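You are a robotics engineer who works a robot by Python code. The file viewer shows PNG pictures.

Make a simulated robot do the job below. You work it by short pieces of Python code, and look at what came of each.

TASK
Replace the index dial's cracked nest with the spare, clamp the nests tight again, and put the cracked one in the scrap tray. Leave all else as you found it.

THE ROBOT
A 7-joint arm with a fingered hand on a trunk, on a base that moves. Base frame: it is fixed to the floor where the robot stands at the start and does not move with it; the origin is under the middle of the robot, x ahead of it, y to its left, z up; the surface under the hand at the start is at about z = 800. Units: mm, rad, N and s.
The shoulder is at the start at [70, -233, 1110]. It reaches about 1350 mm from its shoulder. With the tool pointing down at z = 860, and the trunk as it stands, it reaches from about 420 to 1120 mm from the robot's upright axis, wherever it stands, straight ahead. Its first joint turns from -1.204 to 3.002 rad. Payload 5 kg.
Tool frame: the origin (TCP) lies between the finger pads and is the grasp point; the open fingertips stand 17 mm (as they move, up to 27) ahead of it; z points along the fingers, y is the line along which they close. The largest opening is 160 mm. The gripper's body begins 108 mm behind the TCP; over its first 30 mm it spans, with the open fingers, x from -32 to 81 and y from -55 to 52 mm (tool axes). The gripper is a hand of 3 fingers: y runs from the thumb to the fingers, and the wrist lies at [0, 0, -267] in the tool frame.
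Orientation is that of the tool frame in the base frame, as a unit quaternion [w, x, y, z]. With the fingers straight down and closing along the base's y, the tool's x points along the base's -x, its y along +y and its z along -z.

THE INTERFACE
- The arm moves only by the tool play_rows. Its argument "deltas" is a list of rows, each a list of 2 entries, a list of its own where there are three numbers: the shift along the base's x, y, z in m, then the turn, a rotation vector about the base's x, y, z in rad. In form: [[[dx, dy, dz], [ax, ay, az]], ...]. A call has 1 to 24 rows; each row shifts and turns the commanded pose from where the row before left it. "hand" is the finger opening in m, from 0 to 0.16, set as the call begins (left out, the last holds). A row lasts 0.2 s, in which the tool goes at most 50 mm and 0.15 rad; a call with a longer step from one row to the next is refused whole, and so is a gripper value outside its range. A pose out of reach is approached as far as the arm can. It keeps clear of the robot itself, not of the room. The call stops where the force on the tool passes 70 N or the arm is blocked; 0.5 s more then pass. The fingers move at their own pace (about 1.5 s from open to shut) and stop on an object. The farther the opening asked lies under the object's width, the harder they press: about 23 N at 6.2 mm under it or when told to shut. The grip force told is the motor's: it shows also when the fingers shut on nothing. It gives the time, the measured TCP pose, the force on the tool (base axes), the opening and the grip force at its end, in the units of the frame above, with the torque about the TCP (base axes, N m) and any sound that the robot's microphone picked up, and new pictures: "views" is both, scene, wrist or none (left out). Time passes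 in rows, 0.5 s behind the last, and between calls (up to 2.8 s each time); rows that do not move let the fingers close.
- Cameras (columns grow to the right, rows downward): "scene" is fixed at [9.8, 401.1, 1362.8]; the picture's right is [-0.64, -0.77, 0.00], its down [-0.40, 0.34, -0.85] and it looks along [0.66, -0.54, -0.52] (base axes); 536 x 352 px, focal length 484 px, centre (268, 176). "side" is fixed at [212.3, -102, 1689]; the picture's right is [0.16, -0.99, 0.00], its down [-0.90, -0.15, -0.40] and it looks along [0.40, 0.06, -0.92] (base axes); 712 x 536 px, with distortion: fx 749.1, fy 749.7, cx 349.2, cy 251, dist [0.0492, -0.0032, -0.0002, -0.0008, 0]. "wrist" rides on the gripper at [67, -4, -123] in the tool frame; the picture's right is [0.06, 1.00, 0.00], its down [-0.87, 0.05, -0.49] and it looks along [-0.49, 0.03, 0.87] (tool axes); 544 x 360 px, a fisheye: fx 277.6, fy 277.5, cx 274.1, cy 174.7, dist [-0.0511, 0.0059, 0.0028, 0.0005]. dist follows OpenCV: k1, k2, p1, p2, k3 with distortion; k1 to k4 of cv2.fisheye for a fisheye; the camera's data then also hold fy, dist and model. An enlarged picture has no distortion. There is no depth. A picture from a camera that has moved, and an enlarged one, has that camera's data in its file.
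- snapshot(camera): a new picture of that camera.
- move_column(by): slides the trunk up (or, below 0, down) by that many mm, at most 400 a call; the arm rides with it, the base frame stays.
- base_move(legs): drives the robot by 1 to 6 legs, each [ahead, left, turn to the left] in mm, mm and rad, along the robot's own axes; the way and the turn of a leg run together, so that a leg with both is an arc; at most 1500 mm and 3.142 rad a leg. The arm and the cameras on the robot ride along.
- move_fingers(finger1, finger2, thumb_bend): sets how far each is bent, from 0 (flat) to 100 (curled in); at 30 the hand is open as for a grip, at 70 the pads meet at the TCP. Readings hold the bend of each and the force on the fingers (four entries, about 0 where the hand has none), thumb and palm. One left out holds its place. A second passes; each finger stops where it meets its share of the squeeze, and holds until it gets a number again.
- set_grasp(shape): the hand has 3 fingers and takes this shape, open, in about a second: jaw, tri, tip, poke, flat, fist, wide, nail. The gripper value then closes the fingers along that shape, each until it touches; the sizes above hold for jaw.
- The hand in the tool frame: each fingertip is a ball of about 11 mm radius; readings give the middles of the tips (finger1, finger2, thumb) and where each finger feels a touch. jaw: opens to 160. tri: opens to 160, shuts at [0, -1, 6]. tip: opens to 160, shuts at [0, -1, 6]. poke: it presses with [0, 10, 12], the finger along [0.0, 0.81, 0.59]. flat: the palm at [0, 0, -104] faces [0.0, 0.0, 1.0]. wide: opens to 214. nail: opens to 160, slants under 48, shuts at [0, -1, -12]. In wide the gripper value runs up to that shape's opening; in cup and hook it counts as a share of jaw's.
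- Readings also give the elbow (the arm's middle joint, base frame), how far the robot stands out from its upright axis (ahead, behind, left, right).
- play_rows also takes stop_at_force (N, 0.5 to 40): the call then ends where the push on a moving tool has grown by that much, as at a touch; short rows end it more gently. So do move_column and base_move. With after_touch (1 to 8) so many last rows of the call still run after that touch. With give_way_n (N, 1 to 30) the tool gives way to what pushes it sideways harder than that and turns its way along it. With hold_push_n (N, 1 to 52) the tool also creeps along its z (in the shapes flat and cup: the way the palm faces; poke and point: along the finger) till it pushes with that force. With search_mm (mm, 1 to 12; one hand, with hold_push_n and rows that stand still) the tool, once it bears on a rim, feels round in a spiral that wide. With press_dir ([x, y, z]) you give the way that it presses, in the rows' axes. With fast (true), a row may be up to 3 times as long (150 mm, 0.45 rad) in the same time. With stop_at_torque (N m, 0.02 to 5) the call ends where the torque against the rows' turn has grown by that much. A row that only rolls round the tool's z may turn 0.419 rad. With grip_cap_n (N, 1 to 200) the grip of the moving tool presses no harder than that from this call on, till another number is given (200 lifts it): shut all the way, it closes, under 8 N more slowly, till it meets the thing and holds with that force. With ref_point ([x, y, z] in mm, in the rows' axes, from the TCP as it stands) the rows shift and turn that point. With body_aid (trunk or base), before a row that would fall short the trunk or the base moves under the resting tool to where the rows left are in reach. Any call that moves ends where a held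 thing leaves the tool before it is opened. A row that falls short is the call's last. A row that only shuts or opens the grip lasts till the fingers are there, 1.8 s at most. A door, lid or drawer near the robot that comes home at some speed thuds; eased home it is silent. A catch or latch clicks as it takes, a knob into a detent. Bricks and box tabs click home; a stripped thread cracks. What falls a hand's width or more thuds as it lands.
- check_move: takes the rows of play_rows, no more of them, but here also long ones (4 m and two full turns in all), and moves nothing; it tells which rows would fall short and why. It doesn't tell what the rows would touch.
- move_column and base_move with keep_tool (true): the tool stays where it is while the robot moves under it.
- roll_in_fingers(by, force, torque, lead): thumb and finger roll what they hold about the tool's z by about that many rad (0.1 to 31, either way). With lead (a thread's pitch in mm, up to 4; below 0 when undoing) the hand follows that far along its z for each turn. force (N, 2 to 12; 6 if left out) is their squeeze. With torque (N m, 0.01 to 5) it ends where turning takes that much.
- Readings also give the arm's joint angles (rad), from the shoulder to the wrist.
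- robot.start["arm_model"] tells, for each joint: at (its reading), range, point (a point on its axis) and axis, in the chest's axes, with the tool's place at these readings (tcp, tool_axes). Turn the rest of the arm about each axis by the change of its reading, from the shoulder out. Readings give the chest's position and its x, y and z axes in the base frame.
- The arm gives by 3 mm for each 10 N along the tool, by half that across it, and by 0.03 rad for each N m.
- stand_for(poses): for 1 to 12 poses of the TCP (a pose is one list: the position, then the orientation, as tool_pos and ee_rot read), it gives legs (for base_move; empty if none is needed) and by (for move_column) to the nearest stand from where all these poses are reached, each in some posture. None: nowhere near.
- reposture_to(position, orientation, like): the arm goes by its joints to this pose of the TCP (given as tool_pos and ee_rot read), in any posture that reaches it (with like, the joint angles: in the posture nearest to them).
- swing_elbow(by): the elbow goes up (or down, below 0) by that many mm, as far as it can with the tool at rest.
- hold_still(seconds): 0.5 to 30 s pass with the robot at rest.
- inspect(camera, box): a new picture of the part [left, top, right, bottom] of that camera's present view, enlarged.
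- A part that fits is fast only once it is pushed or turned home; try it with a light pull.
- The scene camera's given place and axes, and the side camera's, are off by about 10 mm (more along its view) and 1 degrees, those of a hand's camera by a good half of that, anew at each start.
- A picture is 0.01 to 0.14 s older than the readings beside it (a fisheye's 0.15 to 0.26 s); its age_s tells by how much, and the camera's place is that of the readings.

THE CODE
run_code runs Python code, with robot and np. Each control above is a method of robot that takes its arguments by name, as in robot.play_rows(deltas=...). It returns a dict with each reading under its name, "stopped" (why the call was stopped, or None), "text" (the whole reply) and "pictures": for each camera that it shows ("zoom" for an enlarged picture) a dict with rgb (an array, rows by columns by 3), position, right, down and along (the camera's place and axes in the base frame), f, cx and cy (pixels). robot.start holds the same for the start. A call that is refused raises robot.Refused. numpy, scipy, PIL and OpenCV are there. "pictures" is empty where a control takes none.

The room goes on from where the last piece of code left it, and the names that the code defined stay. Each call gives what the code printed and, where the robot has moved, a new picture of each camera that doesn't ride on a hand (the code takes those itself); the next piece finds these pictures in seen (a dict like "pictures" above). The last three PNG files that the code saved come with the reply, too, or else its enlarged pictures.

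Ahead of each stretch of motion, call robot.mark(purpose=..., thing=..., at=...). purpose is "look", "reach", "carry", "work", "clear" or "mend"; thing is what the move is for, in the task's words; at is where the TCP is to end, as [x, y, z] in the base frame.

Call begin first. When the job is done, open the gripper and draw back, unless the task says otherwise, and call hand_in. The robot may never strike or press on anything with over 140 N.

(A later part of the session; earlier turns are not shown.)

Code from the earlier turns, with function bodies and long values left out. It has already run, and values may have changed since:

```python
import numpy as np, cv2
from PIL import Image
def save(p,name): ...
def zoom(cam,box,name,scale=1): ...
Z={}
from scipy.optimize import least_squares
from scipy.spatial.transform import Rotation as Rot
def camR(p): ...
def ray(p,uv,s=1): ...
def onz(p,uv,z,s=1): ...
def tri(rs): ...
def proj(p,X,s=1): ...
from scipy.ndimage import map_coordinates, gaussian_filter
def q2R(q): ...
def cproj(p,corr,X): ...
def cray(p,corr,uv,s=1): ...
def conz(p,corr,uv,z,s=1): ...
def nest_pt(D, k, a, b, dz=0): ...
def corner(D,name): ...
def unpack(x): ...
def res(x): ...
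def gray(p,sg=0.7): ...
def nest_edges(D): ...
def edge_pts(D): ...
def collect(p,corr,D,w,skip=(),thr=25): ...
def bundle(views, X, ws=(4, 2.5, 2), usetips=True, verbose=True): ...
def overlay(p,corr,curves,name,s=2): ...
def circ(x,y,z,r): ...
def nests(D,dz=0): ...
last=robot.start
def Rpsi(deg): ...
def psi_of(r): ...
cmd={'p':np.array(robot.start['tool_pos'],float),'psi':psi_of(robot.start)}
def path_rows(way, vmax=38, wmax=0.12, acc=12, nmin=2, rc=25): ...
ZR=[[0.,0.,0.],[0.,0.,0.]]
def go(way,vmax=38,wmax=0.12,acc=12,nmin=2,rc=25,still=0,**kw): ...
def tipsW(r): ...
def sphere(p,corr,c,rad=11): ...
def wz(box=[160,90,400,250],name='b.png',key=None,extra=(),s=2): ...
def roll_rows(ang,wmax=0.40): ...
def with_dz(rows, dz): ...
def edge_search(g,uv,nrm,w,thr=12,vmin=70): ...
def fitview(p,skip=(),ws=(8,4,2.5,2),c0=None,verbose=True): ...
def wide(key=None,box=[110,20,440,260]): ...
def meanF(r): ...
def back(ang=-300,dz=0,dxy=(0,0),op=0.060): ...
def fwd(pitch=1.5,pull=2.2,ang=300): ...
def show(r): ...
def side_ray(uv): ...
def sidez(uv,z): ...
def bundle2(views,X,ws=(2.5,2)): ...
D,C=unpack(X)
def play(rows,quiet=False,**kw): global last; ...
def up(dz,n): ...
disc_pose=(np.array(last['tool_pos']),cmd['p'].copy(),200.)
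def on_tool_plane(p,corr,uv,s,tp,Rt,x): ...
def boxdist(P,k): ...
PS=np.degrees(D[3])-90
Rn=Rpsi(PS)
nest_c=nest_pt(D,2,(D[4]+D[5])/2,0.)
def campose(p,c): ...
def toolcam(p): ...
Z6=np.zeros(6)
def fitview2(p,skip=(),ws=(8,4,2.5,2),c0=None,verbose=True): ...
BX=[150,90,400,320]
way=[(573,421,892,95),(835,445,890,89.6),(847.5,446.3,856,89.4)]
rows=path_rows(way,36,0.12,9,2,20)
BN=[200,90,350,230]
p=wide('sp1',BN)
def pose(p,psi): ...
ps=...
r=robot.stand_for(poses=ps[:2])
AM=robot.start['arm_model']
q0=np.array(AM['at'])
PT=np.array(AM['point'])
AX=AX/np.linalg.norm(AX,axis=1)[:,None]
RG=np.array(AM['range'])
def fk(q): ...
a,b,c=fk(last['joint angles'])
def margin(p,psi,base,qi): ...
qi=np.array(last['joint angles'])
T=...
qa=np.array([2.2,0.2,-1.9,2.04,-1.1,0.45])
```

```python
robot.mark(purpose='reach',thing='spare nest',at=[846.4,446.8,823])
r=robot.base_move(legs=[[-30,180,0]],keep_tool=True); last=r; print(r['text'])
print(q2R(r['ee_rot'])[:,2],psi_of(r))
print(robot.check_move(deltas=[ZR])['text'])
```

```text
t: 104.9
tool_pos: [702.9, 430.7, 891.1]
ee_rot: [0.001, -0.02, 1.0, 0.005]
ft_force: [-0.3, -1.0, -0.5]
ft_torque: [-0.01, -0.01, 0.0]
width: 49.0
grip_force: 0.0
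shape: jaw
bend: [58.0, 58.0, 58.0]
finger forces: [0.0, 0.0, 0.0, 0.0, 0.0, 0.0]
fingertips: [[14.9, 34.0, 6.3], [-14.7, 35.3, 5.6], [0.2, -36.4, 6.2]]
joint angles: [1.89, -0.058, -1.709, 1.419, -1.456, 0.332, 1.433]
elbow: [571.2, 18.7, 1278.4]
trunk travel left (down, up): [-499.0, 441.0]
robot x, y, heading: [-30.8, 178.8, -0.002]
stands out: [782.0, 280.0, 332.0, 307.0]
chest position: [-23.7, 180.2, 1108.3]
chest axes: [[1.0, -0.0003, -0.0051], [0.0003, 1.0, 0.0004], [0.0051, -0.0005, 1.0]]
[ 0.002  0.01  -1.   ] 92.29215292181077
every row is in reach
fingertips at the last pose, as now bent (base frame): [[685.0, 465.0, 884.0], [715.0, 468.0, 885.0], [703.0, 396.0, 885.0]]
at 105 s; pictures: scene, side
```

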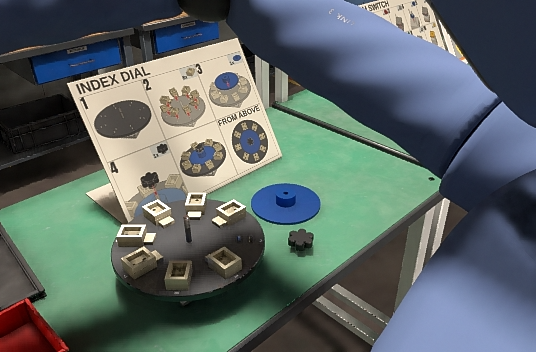

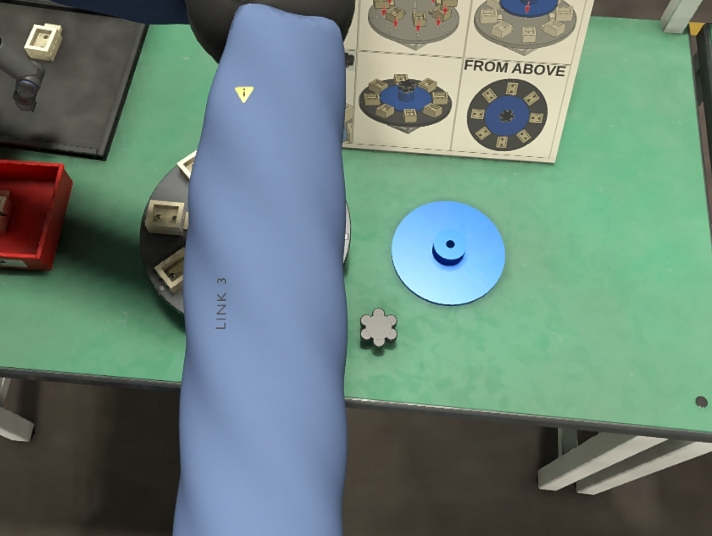

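```python
def go(way,vmax=38,wmax=0.12,acc=12,nmin=2,rc=25,still=0,tilt=None,**kw):
    rows=path_rows(way,vmax,wmax,acc,nmin,rc)
    if tilt is not None:
        for a in rows: a[1][0]+=float(tilt[0])/len(rows); a[1][1]+=float(tilt[1])/len(rows)
    rows=rows+[ZR]*still
    assert len(rows)<=24,len(rows)
    t=robot.check_move(deltas=rows)['text']
    if 'every row is in reach' not in t: print(t); raise RuntimeError('reach')
    r=play(rows,**kw)
    if 'out of reach' in r['text']: print(r['text'])
    return r
cmd['p']=np.array([701.6,432.0,890.7]); cmd['psi']=92.3
r=go([(825,444,885,89.8),(846.5,446.8,856,89.4)],vmax=34,acc=9,rc=20,still=3)
print(q2R(r['ee_rot'])[:,2],r['joint angles'])
p=wide('sp1',BN); Image.fromarray(p['rgb']).resize((1088,1088),Image.LANCZOS).save('b.png')
```

```text
t 107.4 pos [846.8, 446.1, 855.8] psi 89.31 F [0.08, -0.62, 0.24] T [-0.02, -0.03, -0.01] w 49.0 g 0.0 q7 1.255 stop None []
[ 0.002  0.01  -1.   ] [1.951, -0.258, -2.115, 0.967, -1.223, 0.66, 1.255]
at 107 s; pictures: scene, side, b.png
```

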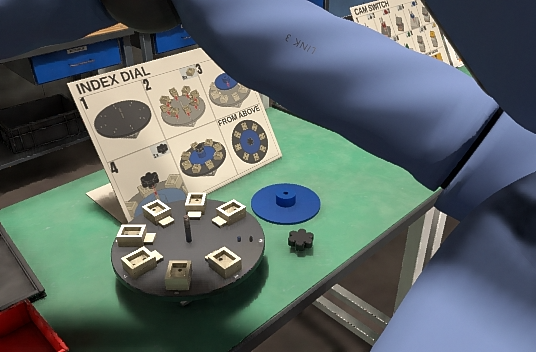

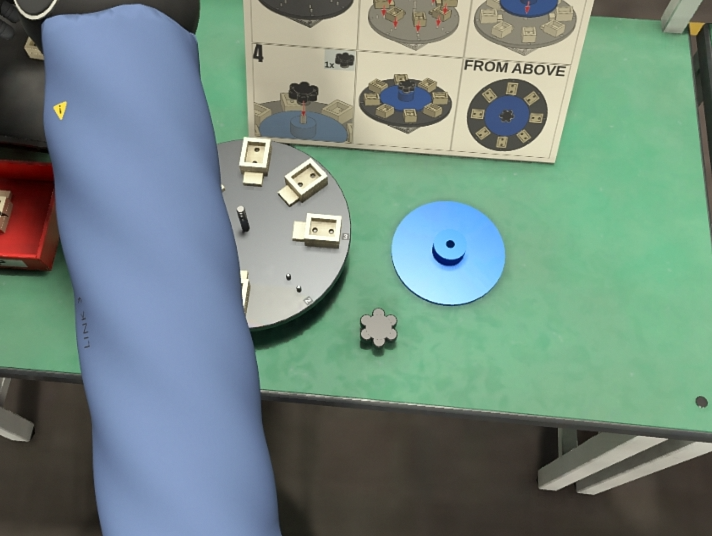

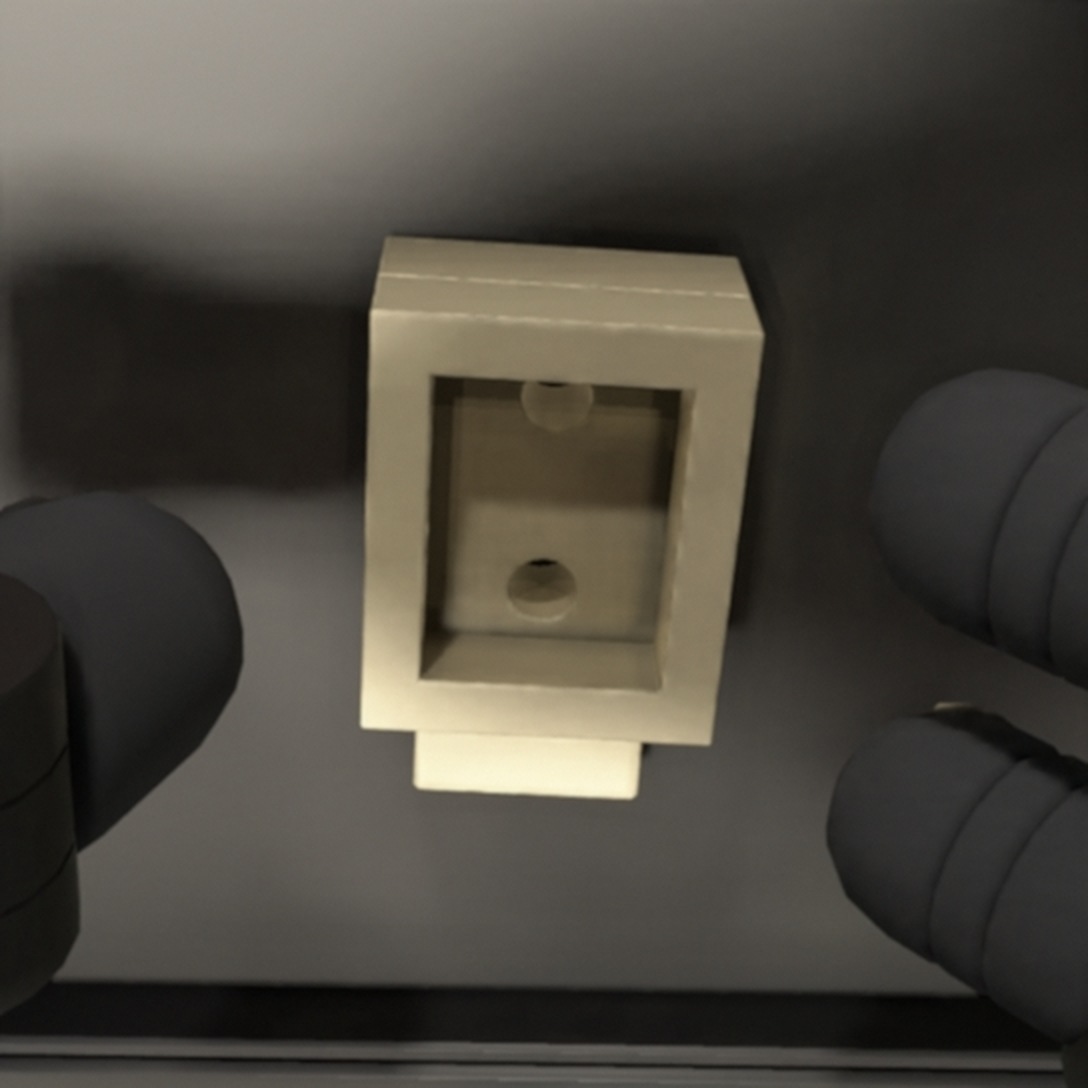

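```python
HL=(D[5]-D[4])/2; HW=D[6]; TW=D[7]; NH=22.
def nest_model_edges():
    E=[]; 
    def add(a,b): E.append((np.array(a,float),np.array(b,float)))
    add((HL,-HW,0),(HL,HW,0)); add((-HL,-HW,0),(-HL,HW,0)); add((-HL,-HW,0),(HL,-HW,0)); add((-HL,HW,0),(HL,HW,0))
    l=HL-TW; w=HW-TW
    add((l,-w,0),(l,w,0)); add((-l,-w,0),(-l,w,0)); add((-l,-w,0),(l,-w,0)); add((-l,w,0),(l,w,0))
    add((HL,-HW,NH),(HL,HW,NH)); add((HL,-HW,0),(HL,-HW,NH)); add((HL,HW,0),(HL,HW,NH))
    return E
def fit_nest(p,x0,corners=None,s=2,name='a.png',ws=(4,2.5,2)):
    # nest frame like the tool's: x outward, z down, origin at the top's middle; result in the tool frame
    q=toolcam(p); T=lambda x,P: Rot.from_rotvec(x[3:6]).apply(P)+x[:3]; x=np.array(x0,float)
    if corners is not None:
        M=np.array([(HL,-HW,0),(HL,HW,0),(-HL,HW,0),(-HL,-HW,0),(HL,-HW,NH),(HL,HW,NH)])[:len(corners)]
        x=least_squares(lambda x:np.r_[(cproj(q,Z6,T(x,M))-np.array(corners)/s).ravel(),x[3:5]/0.02],x).x
    g=gray(p,0.8); E=nest_model_edges()
    for w in ws:
        PP=[];UV=[];NN=[]
        for ie,(a,b) in enumerate(E):
            P=a+(b-a)*np.linspace(.1,.9,12 if ie<9 else 5)[:,None]; uv=cproj(q,Z6,T(x,P)); t=uv[-1]-uv[0]; t/=np.linalg.norm(t); n=np.array([-t[1],t[0]])
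            for Pj,u in zip(P,uv):
                ts=np.arange(-w-1,w+1.01,.25); pts=u+ts[:,None]*n; v=map_coordinates(g,[pts[:,1]-.5,pts[:,0]-.5],order=1)
                d=np.abs(v[8:]-v[:-8]); i=d.argmax()
                if d[i]<10 or i in(0,len(d)-1): continue
                ww=np.clip(d-0.7*d[i],0,None)*(np.abs(np.arange(len(d))-i)<5); PP.append(Pj);UV.append(u+n*(ts[4:-4]*ww).sum()/ww.sum());NN.append(n)
        PP,UV,NN=map(np.array,(PP,UV,NN))
        sol=least_squares(lambda x:np.r_[((cproj(q,Z6,T(x,PP))-UV)*NN).sum(1)/0.5,x[3:5]/0.03],x,loss='cauchy',x_scale='jac'); x=sol.x
    print('nest top in tool',x[:3].round(2),'rot deg',np.degrees(x[3:]).round(2),'n',len(PP),'med px %.2f'%(np.median(np.abs(sol.fun))*.5),'bottom centre',T(x,[0,0,NH]).round(2))
    if name: overlay(q,Z6,[T(x,np.array([a,b])) for a,b in E],name)
    return x
xr=fit_nest(Z['n3'],[-2.4,.6,-2.1,0,0,0],name=None)
xr2=fit_nest(Z['n4'],[-2.4,.6,-2.1,0,0,0],name='b.png')
xs=fit_nest(Z['sp1'],[0,0,30,0,0,0],[(370,309),(764,333),(710,745),(361,727),(385,236),(738,257)])
```

```text
nest top in tool [-2.35  0.56 -2.56] rot deg [0.58 0.96 0.13] n 93 med px 0.28 bottom centre [-1.98  0.33 19.44]
nest top in tool [-2.27  0.51 -2.74] rot deg [0.7  0.87 0.23] n 96 med px 0.24 bottom centre [-1.93  0.25 19.25]
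nest top in tool [-1.25  0.34 29.82] rot deg [0.57 0.72 0.26] n 101 med px 0.21 bottom centre [-0.97  0.12 51.82]
at 107 s; pictures: b.png, a.png
```

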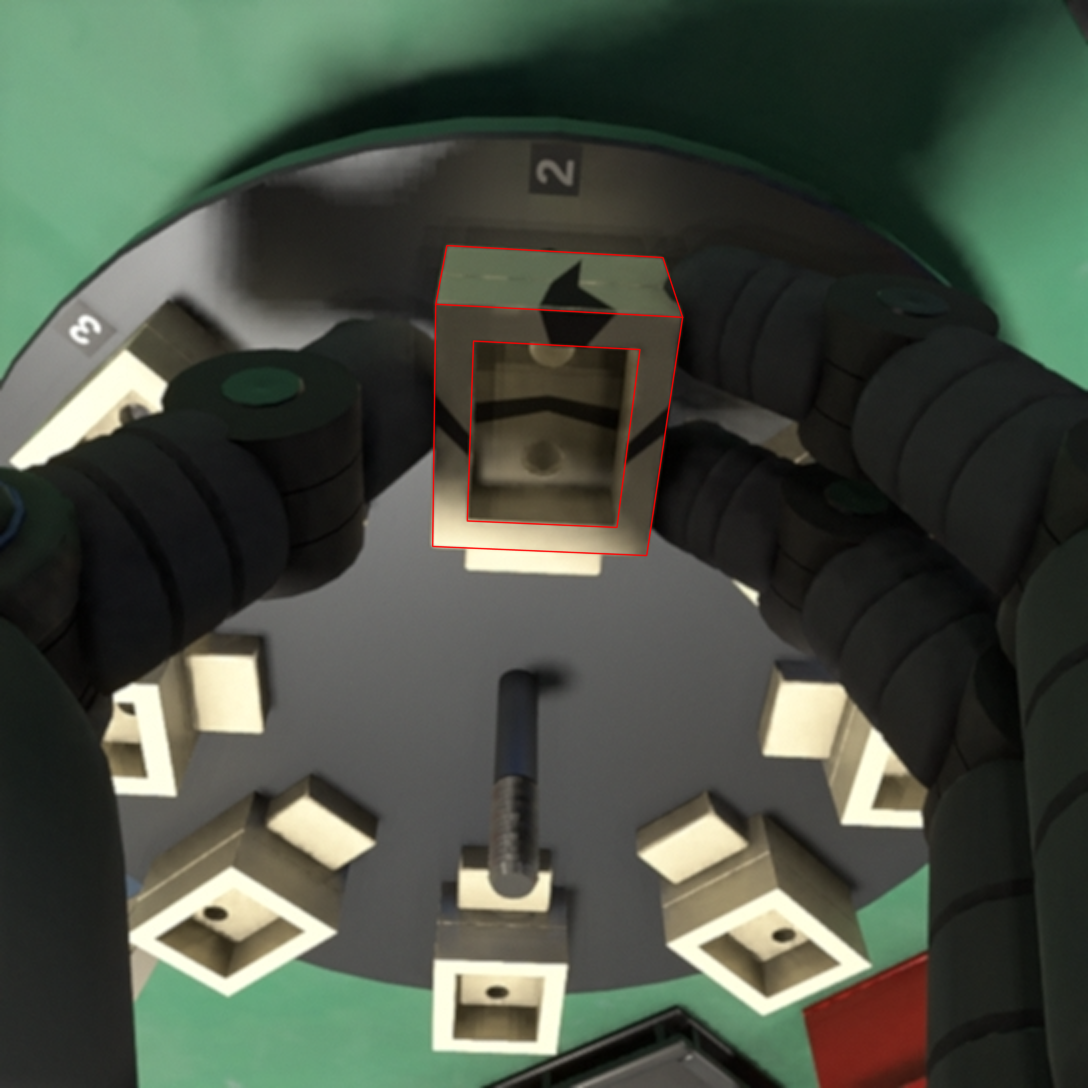

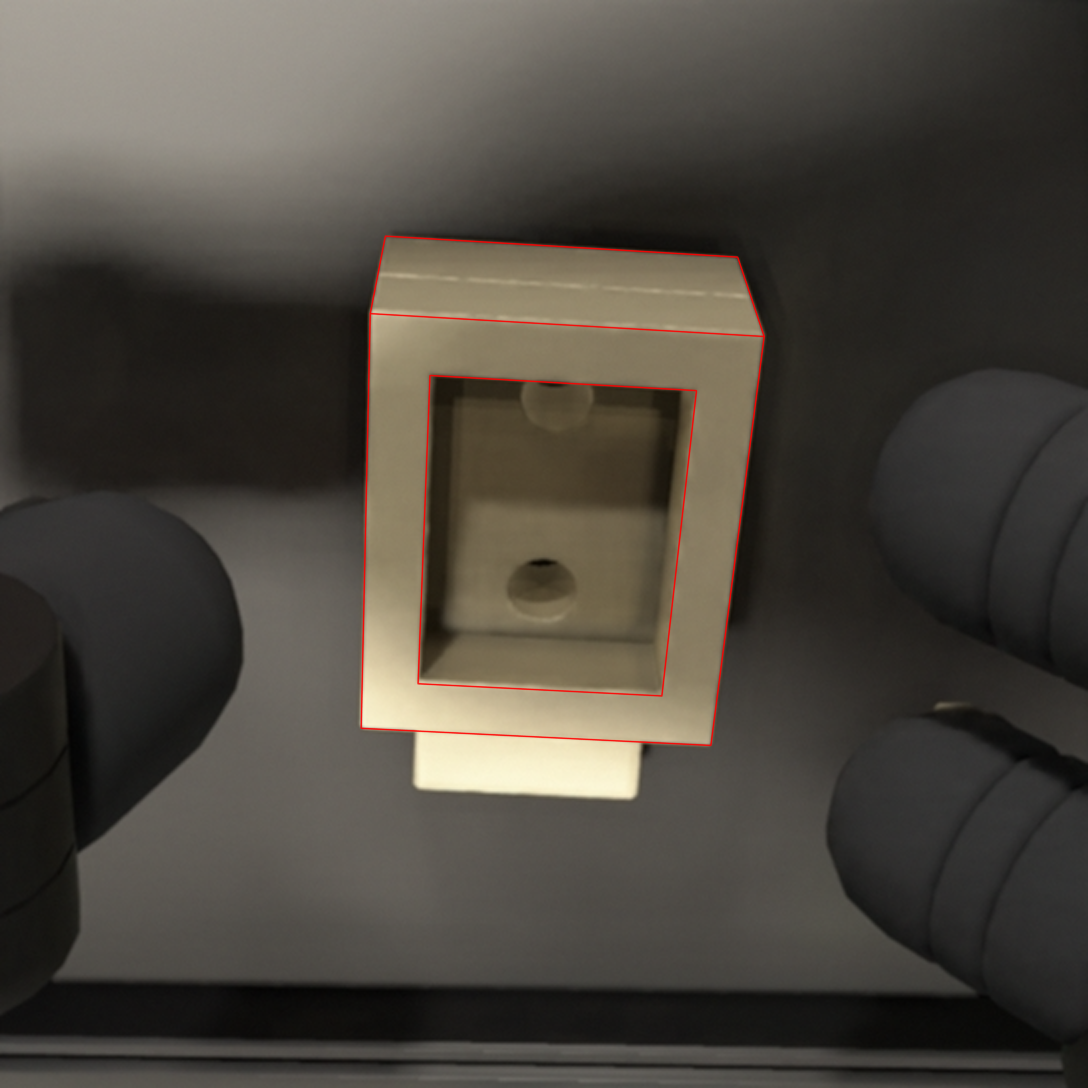

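```python
t=cmd['p']+q2R(last['ee_rot'])@(xs[:3]-np.array([-2.0,0.6,-2.5])); print(t)
r=go([(*t,89.3)],vmax=12,acc=5,tilt=(-0.009,0.001),hand=0.046,still=1)
r=play([ZR]*6,hand=0.0,grip_cap_n=18); print(r['finger forces'],r['fingertips'],q2R(r['ee_rot'])[:,2])
p=wide('sp2',BN); xs=fit_nest(p,[-2,.6,-2.5,0,0,0],ws=(12,6,3,2))
```

```text
[845.81  446.872 823.68 ]
t 108.9 pos [847.0, 445.6, 824.5] psi 89.31 F [-0.2, -0.4, 0.8] T [-0.07, 0.01, 0.01] w 47.2 g 0.1 q7 1.269 stop None []
t 111.0 pos [847.0, 445.6, 824.5] psi 89.31 F [-0.15, 0.01, 0.26] T [-0.01, -0.03, 0.02] w 31.2 g 17.9 q7 1.269 stop None []
[7.5, 7.8, 0.0, 0.0, 15.2, 0.0] [[15.1, 24.4, 6.5], [-15.1, 24.5, 6.5], [-0.2, -26.1, 4.1]] [ 0.008  0.004 -1.   ]
nest top in tool [-1.66 -0.43 -2.82] rot deg [0.9  0.81 0.05] n 94 med px 0.26 bottom centre [-1.34 -0.77 19.17]
at 111 s; pictures: scene, side, a.png
```

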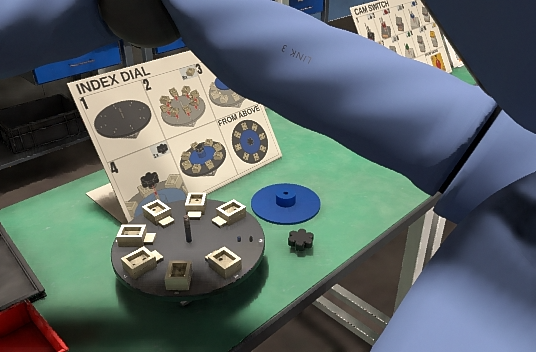

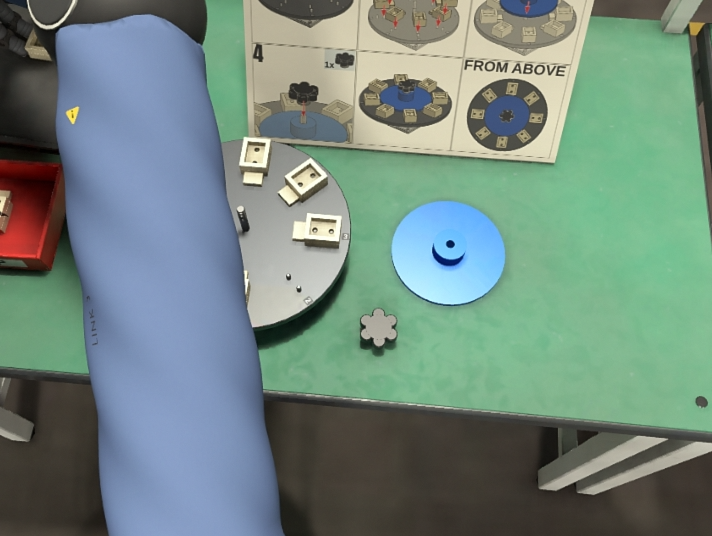

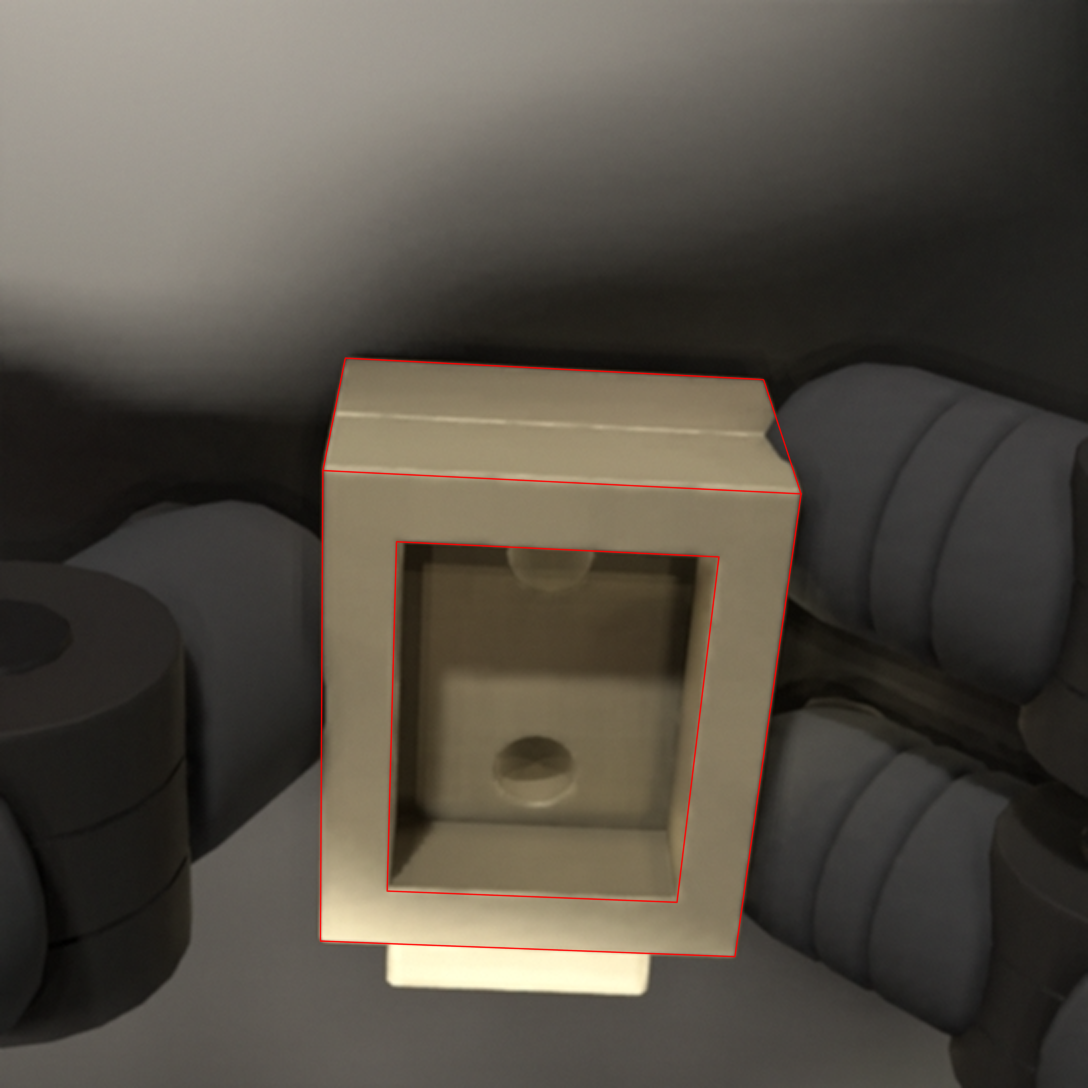

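```python
t=nest_c+1.7*Rn[:,0]+0.4*Rn[:,1]
robot.mark(purpose='carry',thing='spare nest',at=[float(t[0]),float(t[1]),875.])
c=cmd['p']
r=go([(c[0],c[1],895,89.3),(680,265,950,110),(t[0]+6,t[1]+8,945,PS-1),(t[0],t[1],895,PS)],vmax=42,acc=10,rc=22,still=3)
print(r['joint angles'])
p=wide('i0',BX); tp,Rt=fitview2(p,skip=(2,)); overlay(p,p['c'],nests(D),'b.png')
xs=fit_nest(wide('i0n',BN),xs,name=None)
xs_w=fit_nest(p,xs,name=None)
zoom('scene',[200,200,275,280],'c.png',2); print(cmd)
```

```text
t 116.4 pos [524.6, 15.0, 893.8] psi 138.93 F [0.03, -0.02, -0.39] T [0.03, 0.01, -0.01] w 31.0 g 17.9 q7 0.742 stop None []
[2.264, 0.674, -2.065, 2.332, -1.18, 0.356, 0.742]
true tcp [523.64  13.13 894.33] read [524.6, 15.0, 893.8] psi 138.79 z [-0.     0.007 -1.   ] stud top in tool [-99.14   0.33 -12.18] nest2 top in tool [-2.84 -0.43 16.98]
nest top in tool [-1.98 -0.31 -2.35] rot deg [ 0.95  0.94 -0.1 ] n 89 med px 0.35 bottom centre [-1.63 -0.68 19.65]
nest top in tool [-1.94 -0.3  -2.48] rot deg [1.16 0.93 0.02] n 98 med px 0.27 bottom centre [-1.58 -0.75 19.52]
{'p': array([524.416,  14.073, 895.   ]), 'psi': np.float64(139.15953824373494)}
at 116 s; pictures: scene, side, b.png, c.png
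```

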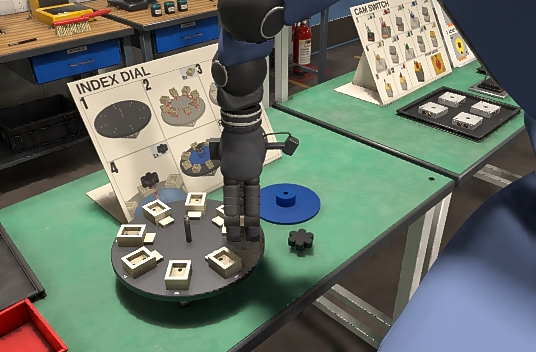

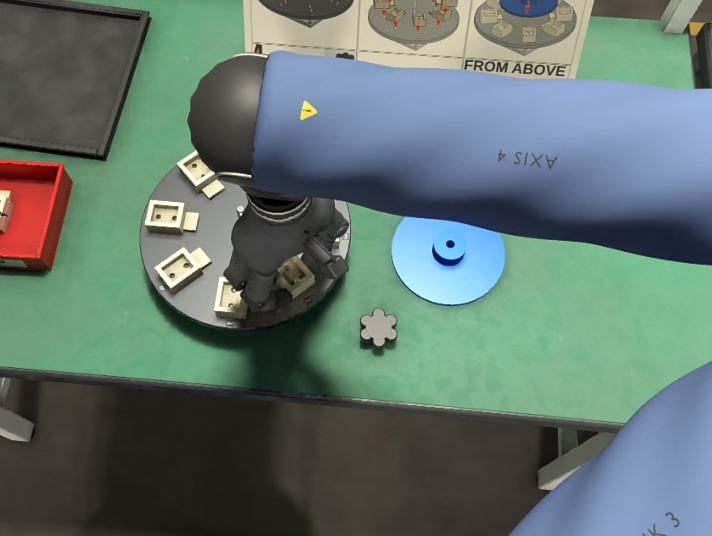

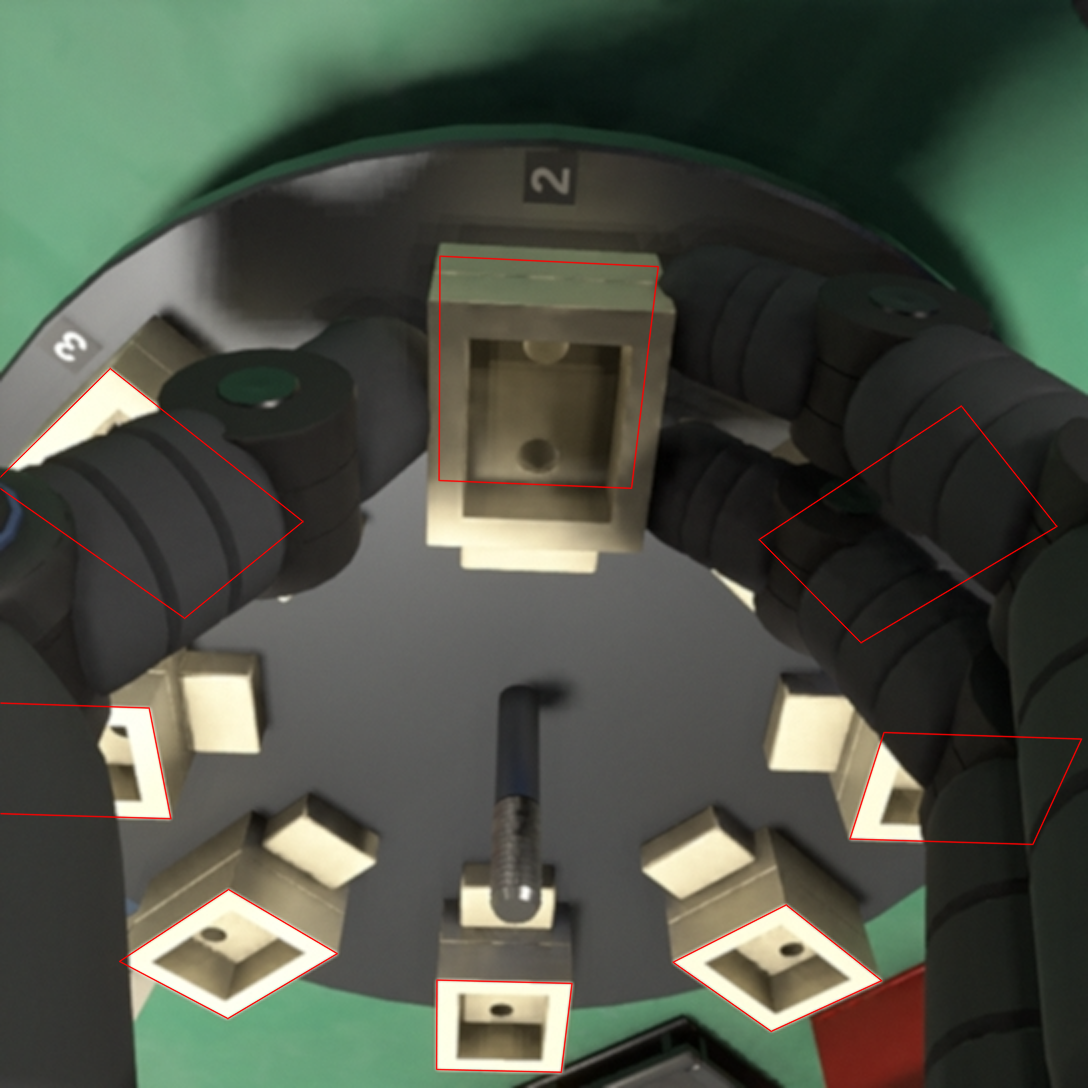

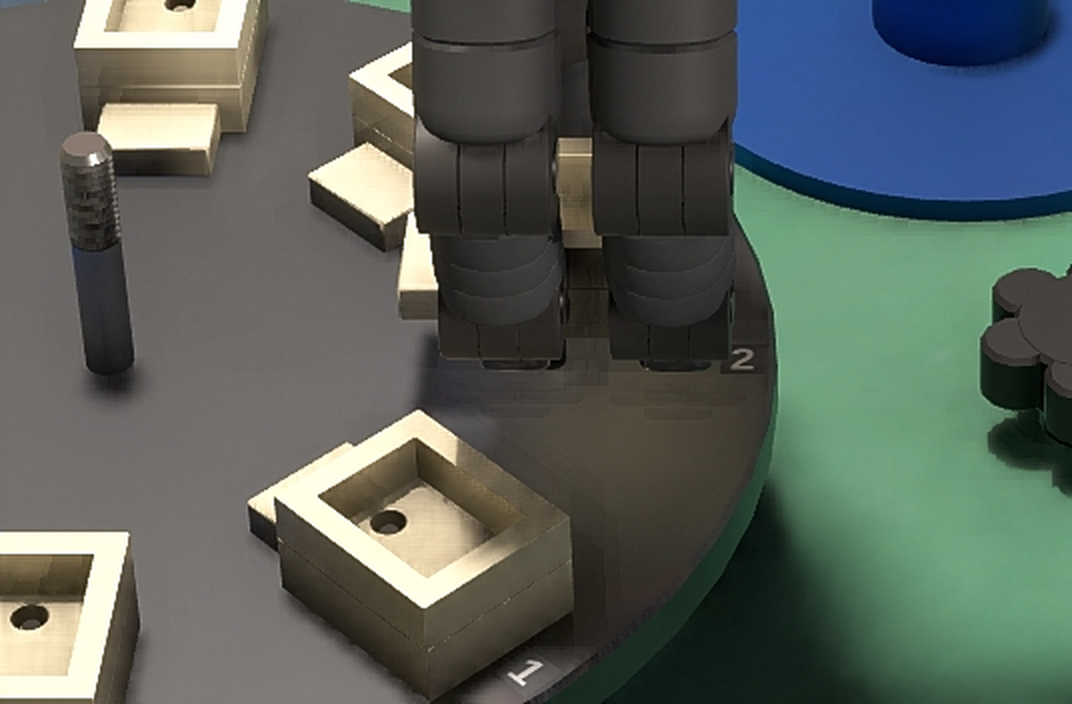

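```python
rows=[[[0.25e-3,0.35e-3,-0.003],[-0.0025,0,np.radians(0.2)]]]*2+up(-16.5,8)
c0=cmd['p'].copy(); ps0=cmd['psi']
r=play(rows,stop_at_force=6); cmd['psi']=ps0+0.4; cmd['p'][:2]=c0[:2]+[0.5,0.7]; print(cmd,r['finger forces'])
p=wide('i1',BX); tp,Rt=fitview2(p,skip=(2,)); overlay(p,p['c'],nests(D)+nests(D,-22)[1:2],'b.png')
xs=fit_nest(wide('i1n',BN),xs,name='a.png')
print('nest top in world',tp+Rt@xs[:3],nest_c)
zoom('scene',[200,200,275,280],'c.png',2)
```

```text
t 119.2 pos [525.1, 14.7, 874.5] psi 139.29 F [-0.9, -0.9, 1.7] T [0.06, 0.03, 0.01] w 31.1 g 17.9 q7 0.738 stop stopped in row 10: the force on the tool changed by as much as was asked; the commanded pose now lies on the row's line, as far along as the tool got []
{'p': array([524.916,  14.773, 875.726]), 'psi': np.float64(139.55953824373495)} [8.6, 8.5, 0.0, 0.0, 15.7, 0.1]
true tcp [524.51  14.08 874.62] read [525.1, 14.7, 874.5] psi 139.24 z [ 0.004  0.004 -1.   ] stud top in tool [-97.96  -0.47 -31.88] nest2 top in tool [-1.65 -0.33 -2.73]
nest top in tool [-1.68 -0.41 -3.09] rot deg [ 0.11  0.7  -0.06] n 98 med px 0.30 bottom centre [-1.41 -0.46 18.91]
nest top in world [525.911  15.066 877.714] [525.831  15.098 877.361]
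at 119 s; pictures: scene, side, b.png, a.png, c.png
```

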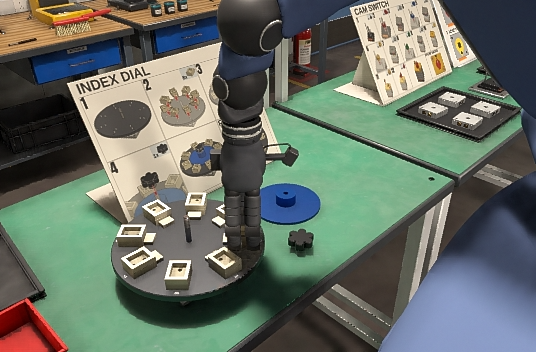

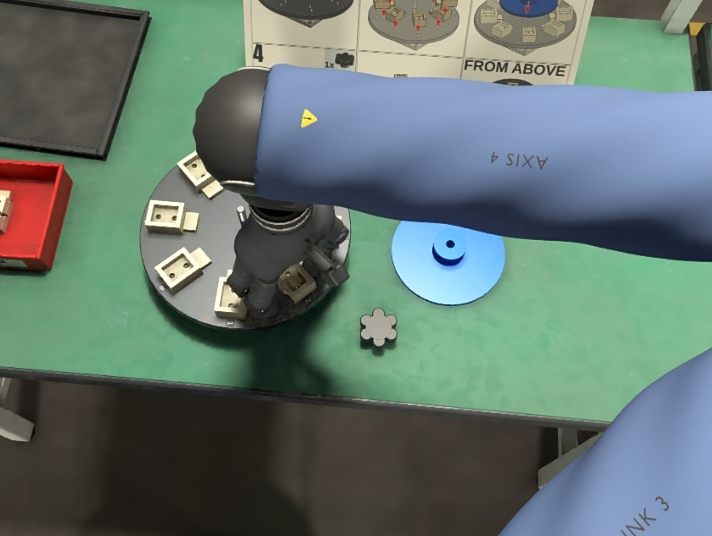

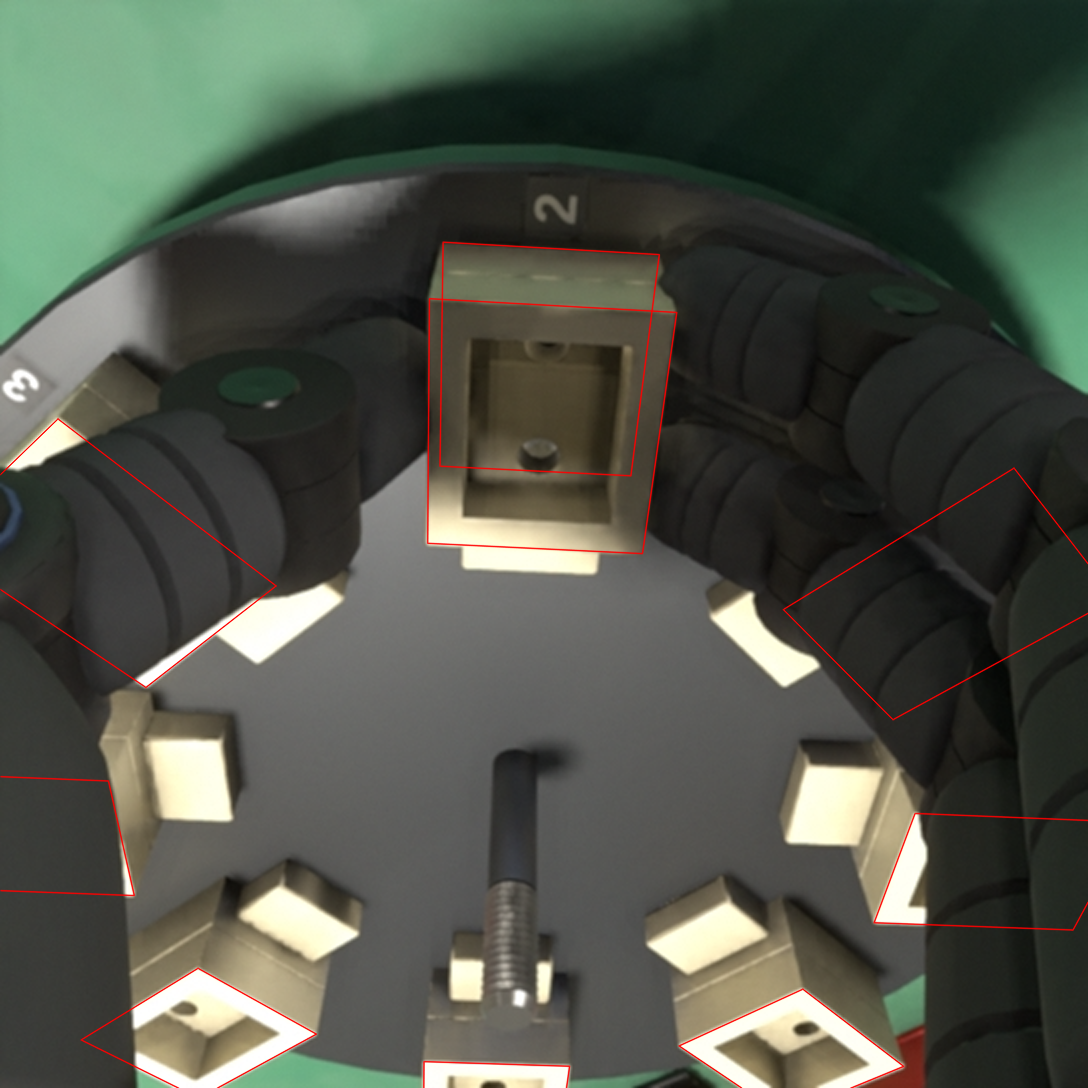

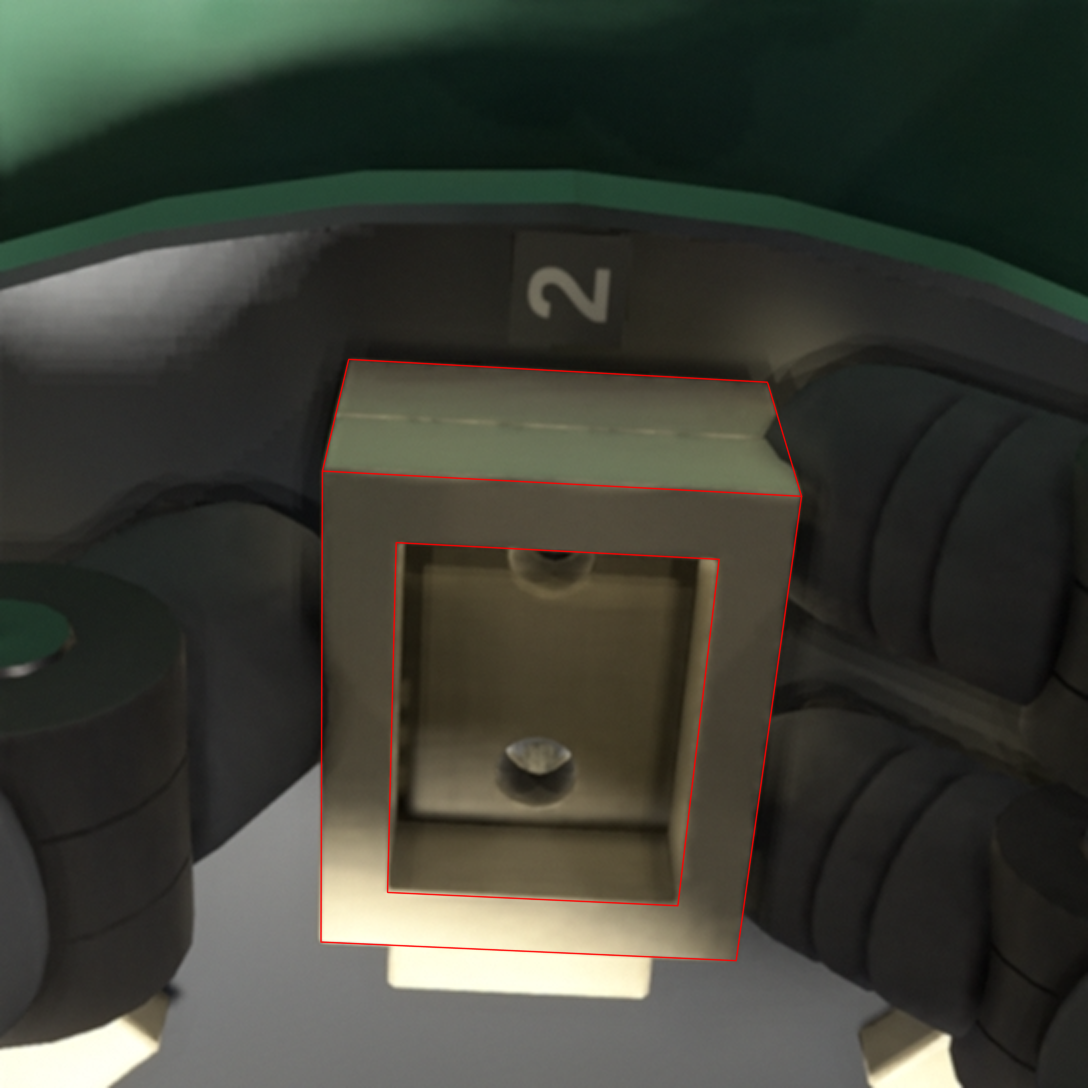

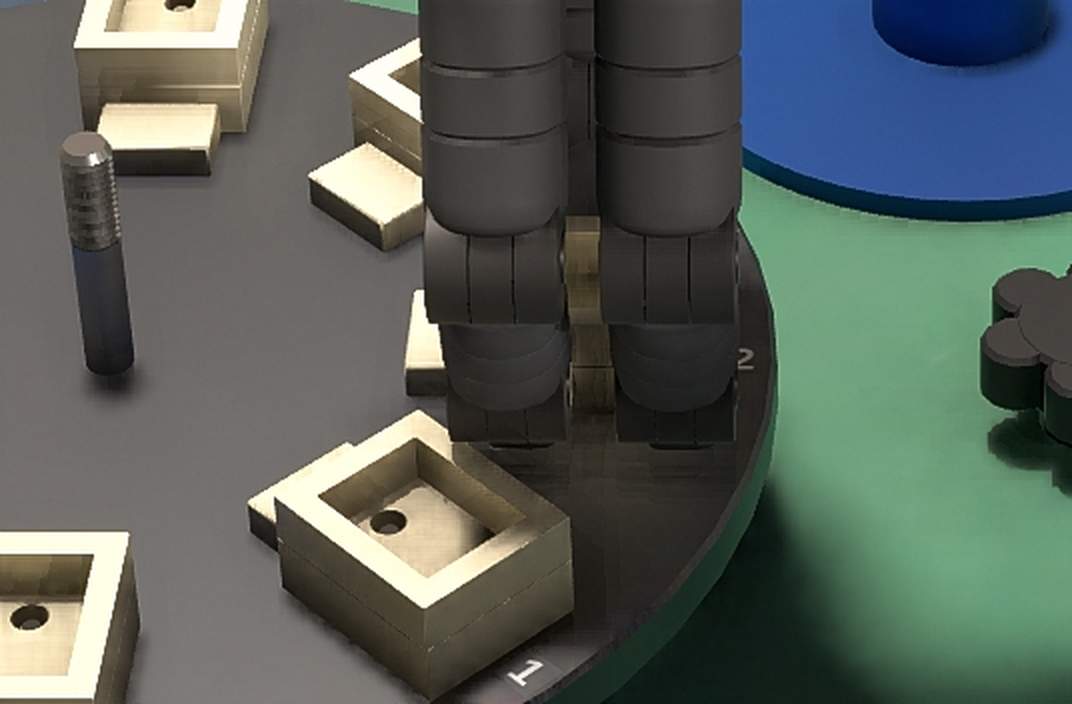

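```python
hub=conz(Z['disc_rest'],C['side'],(429,275.5),828,1.2); print(hub,disc_pose)
c=cmd['p'].copy()
robot.mark(purpose='clear',thing='spare nest',at=[float(c[0]),float(c[1]),905.])
rows=[ZR]+path_rows([(c[0],c[1],903,cmd['psi'])],16,0.12,7)
r=play(rows,hand=0.042)
R2=Rpsi(200); off=np.array([-0.5,-0.3,-0.5])
tg=hub-1.3*R2[:,1]; tg[2]=825.5
robot.mark(purpose='reach',thing='clamp disc',at=list(map(float,tg)))
t=tg-off
r=go([(c[0]+12,c[1]-20,918,146),(t[0]-5,t[1]+8,905,197),(t[0],t[1],865,200),(*t,200)],vmax=36,acc=9,rc=18,still=3,hand=0.062)
Z['d0']=wz(extra=[])
Z['s3']=zoom('side',[135,130,360,335],'a.png',1.5)
Z['c3']=zoom('scene',[160,185,272,295],'c.png',2)
```

```text
[ 622.339 -165.625  828.   ] (array([ 623.1, -163.8,  825.2]), array([ 625. , -165. ,  823.9]), 200.0)
t 121.3 pos [526.1, 15.4, 901.6] psi 139.80 F [-0.1, -0.1, 0.2] T [-0.01, 0.02, 0.02] w 43.4 g 0.1 q7 0.724 stop None []
t 125.0 pos [623.9, -164.2, 823.7] psi -159.64 F [0.09, 0.27, 2.28] T [-0.04, 0.08, 0.04] w 61.8 g 0.1 q7 -0.824 stop None []
at 125 s; pictures: scene, side, b.png, a.png, c.png
```

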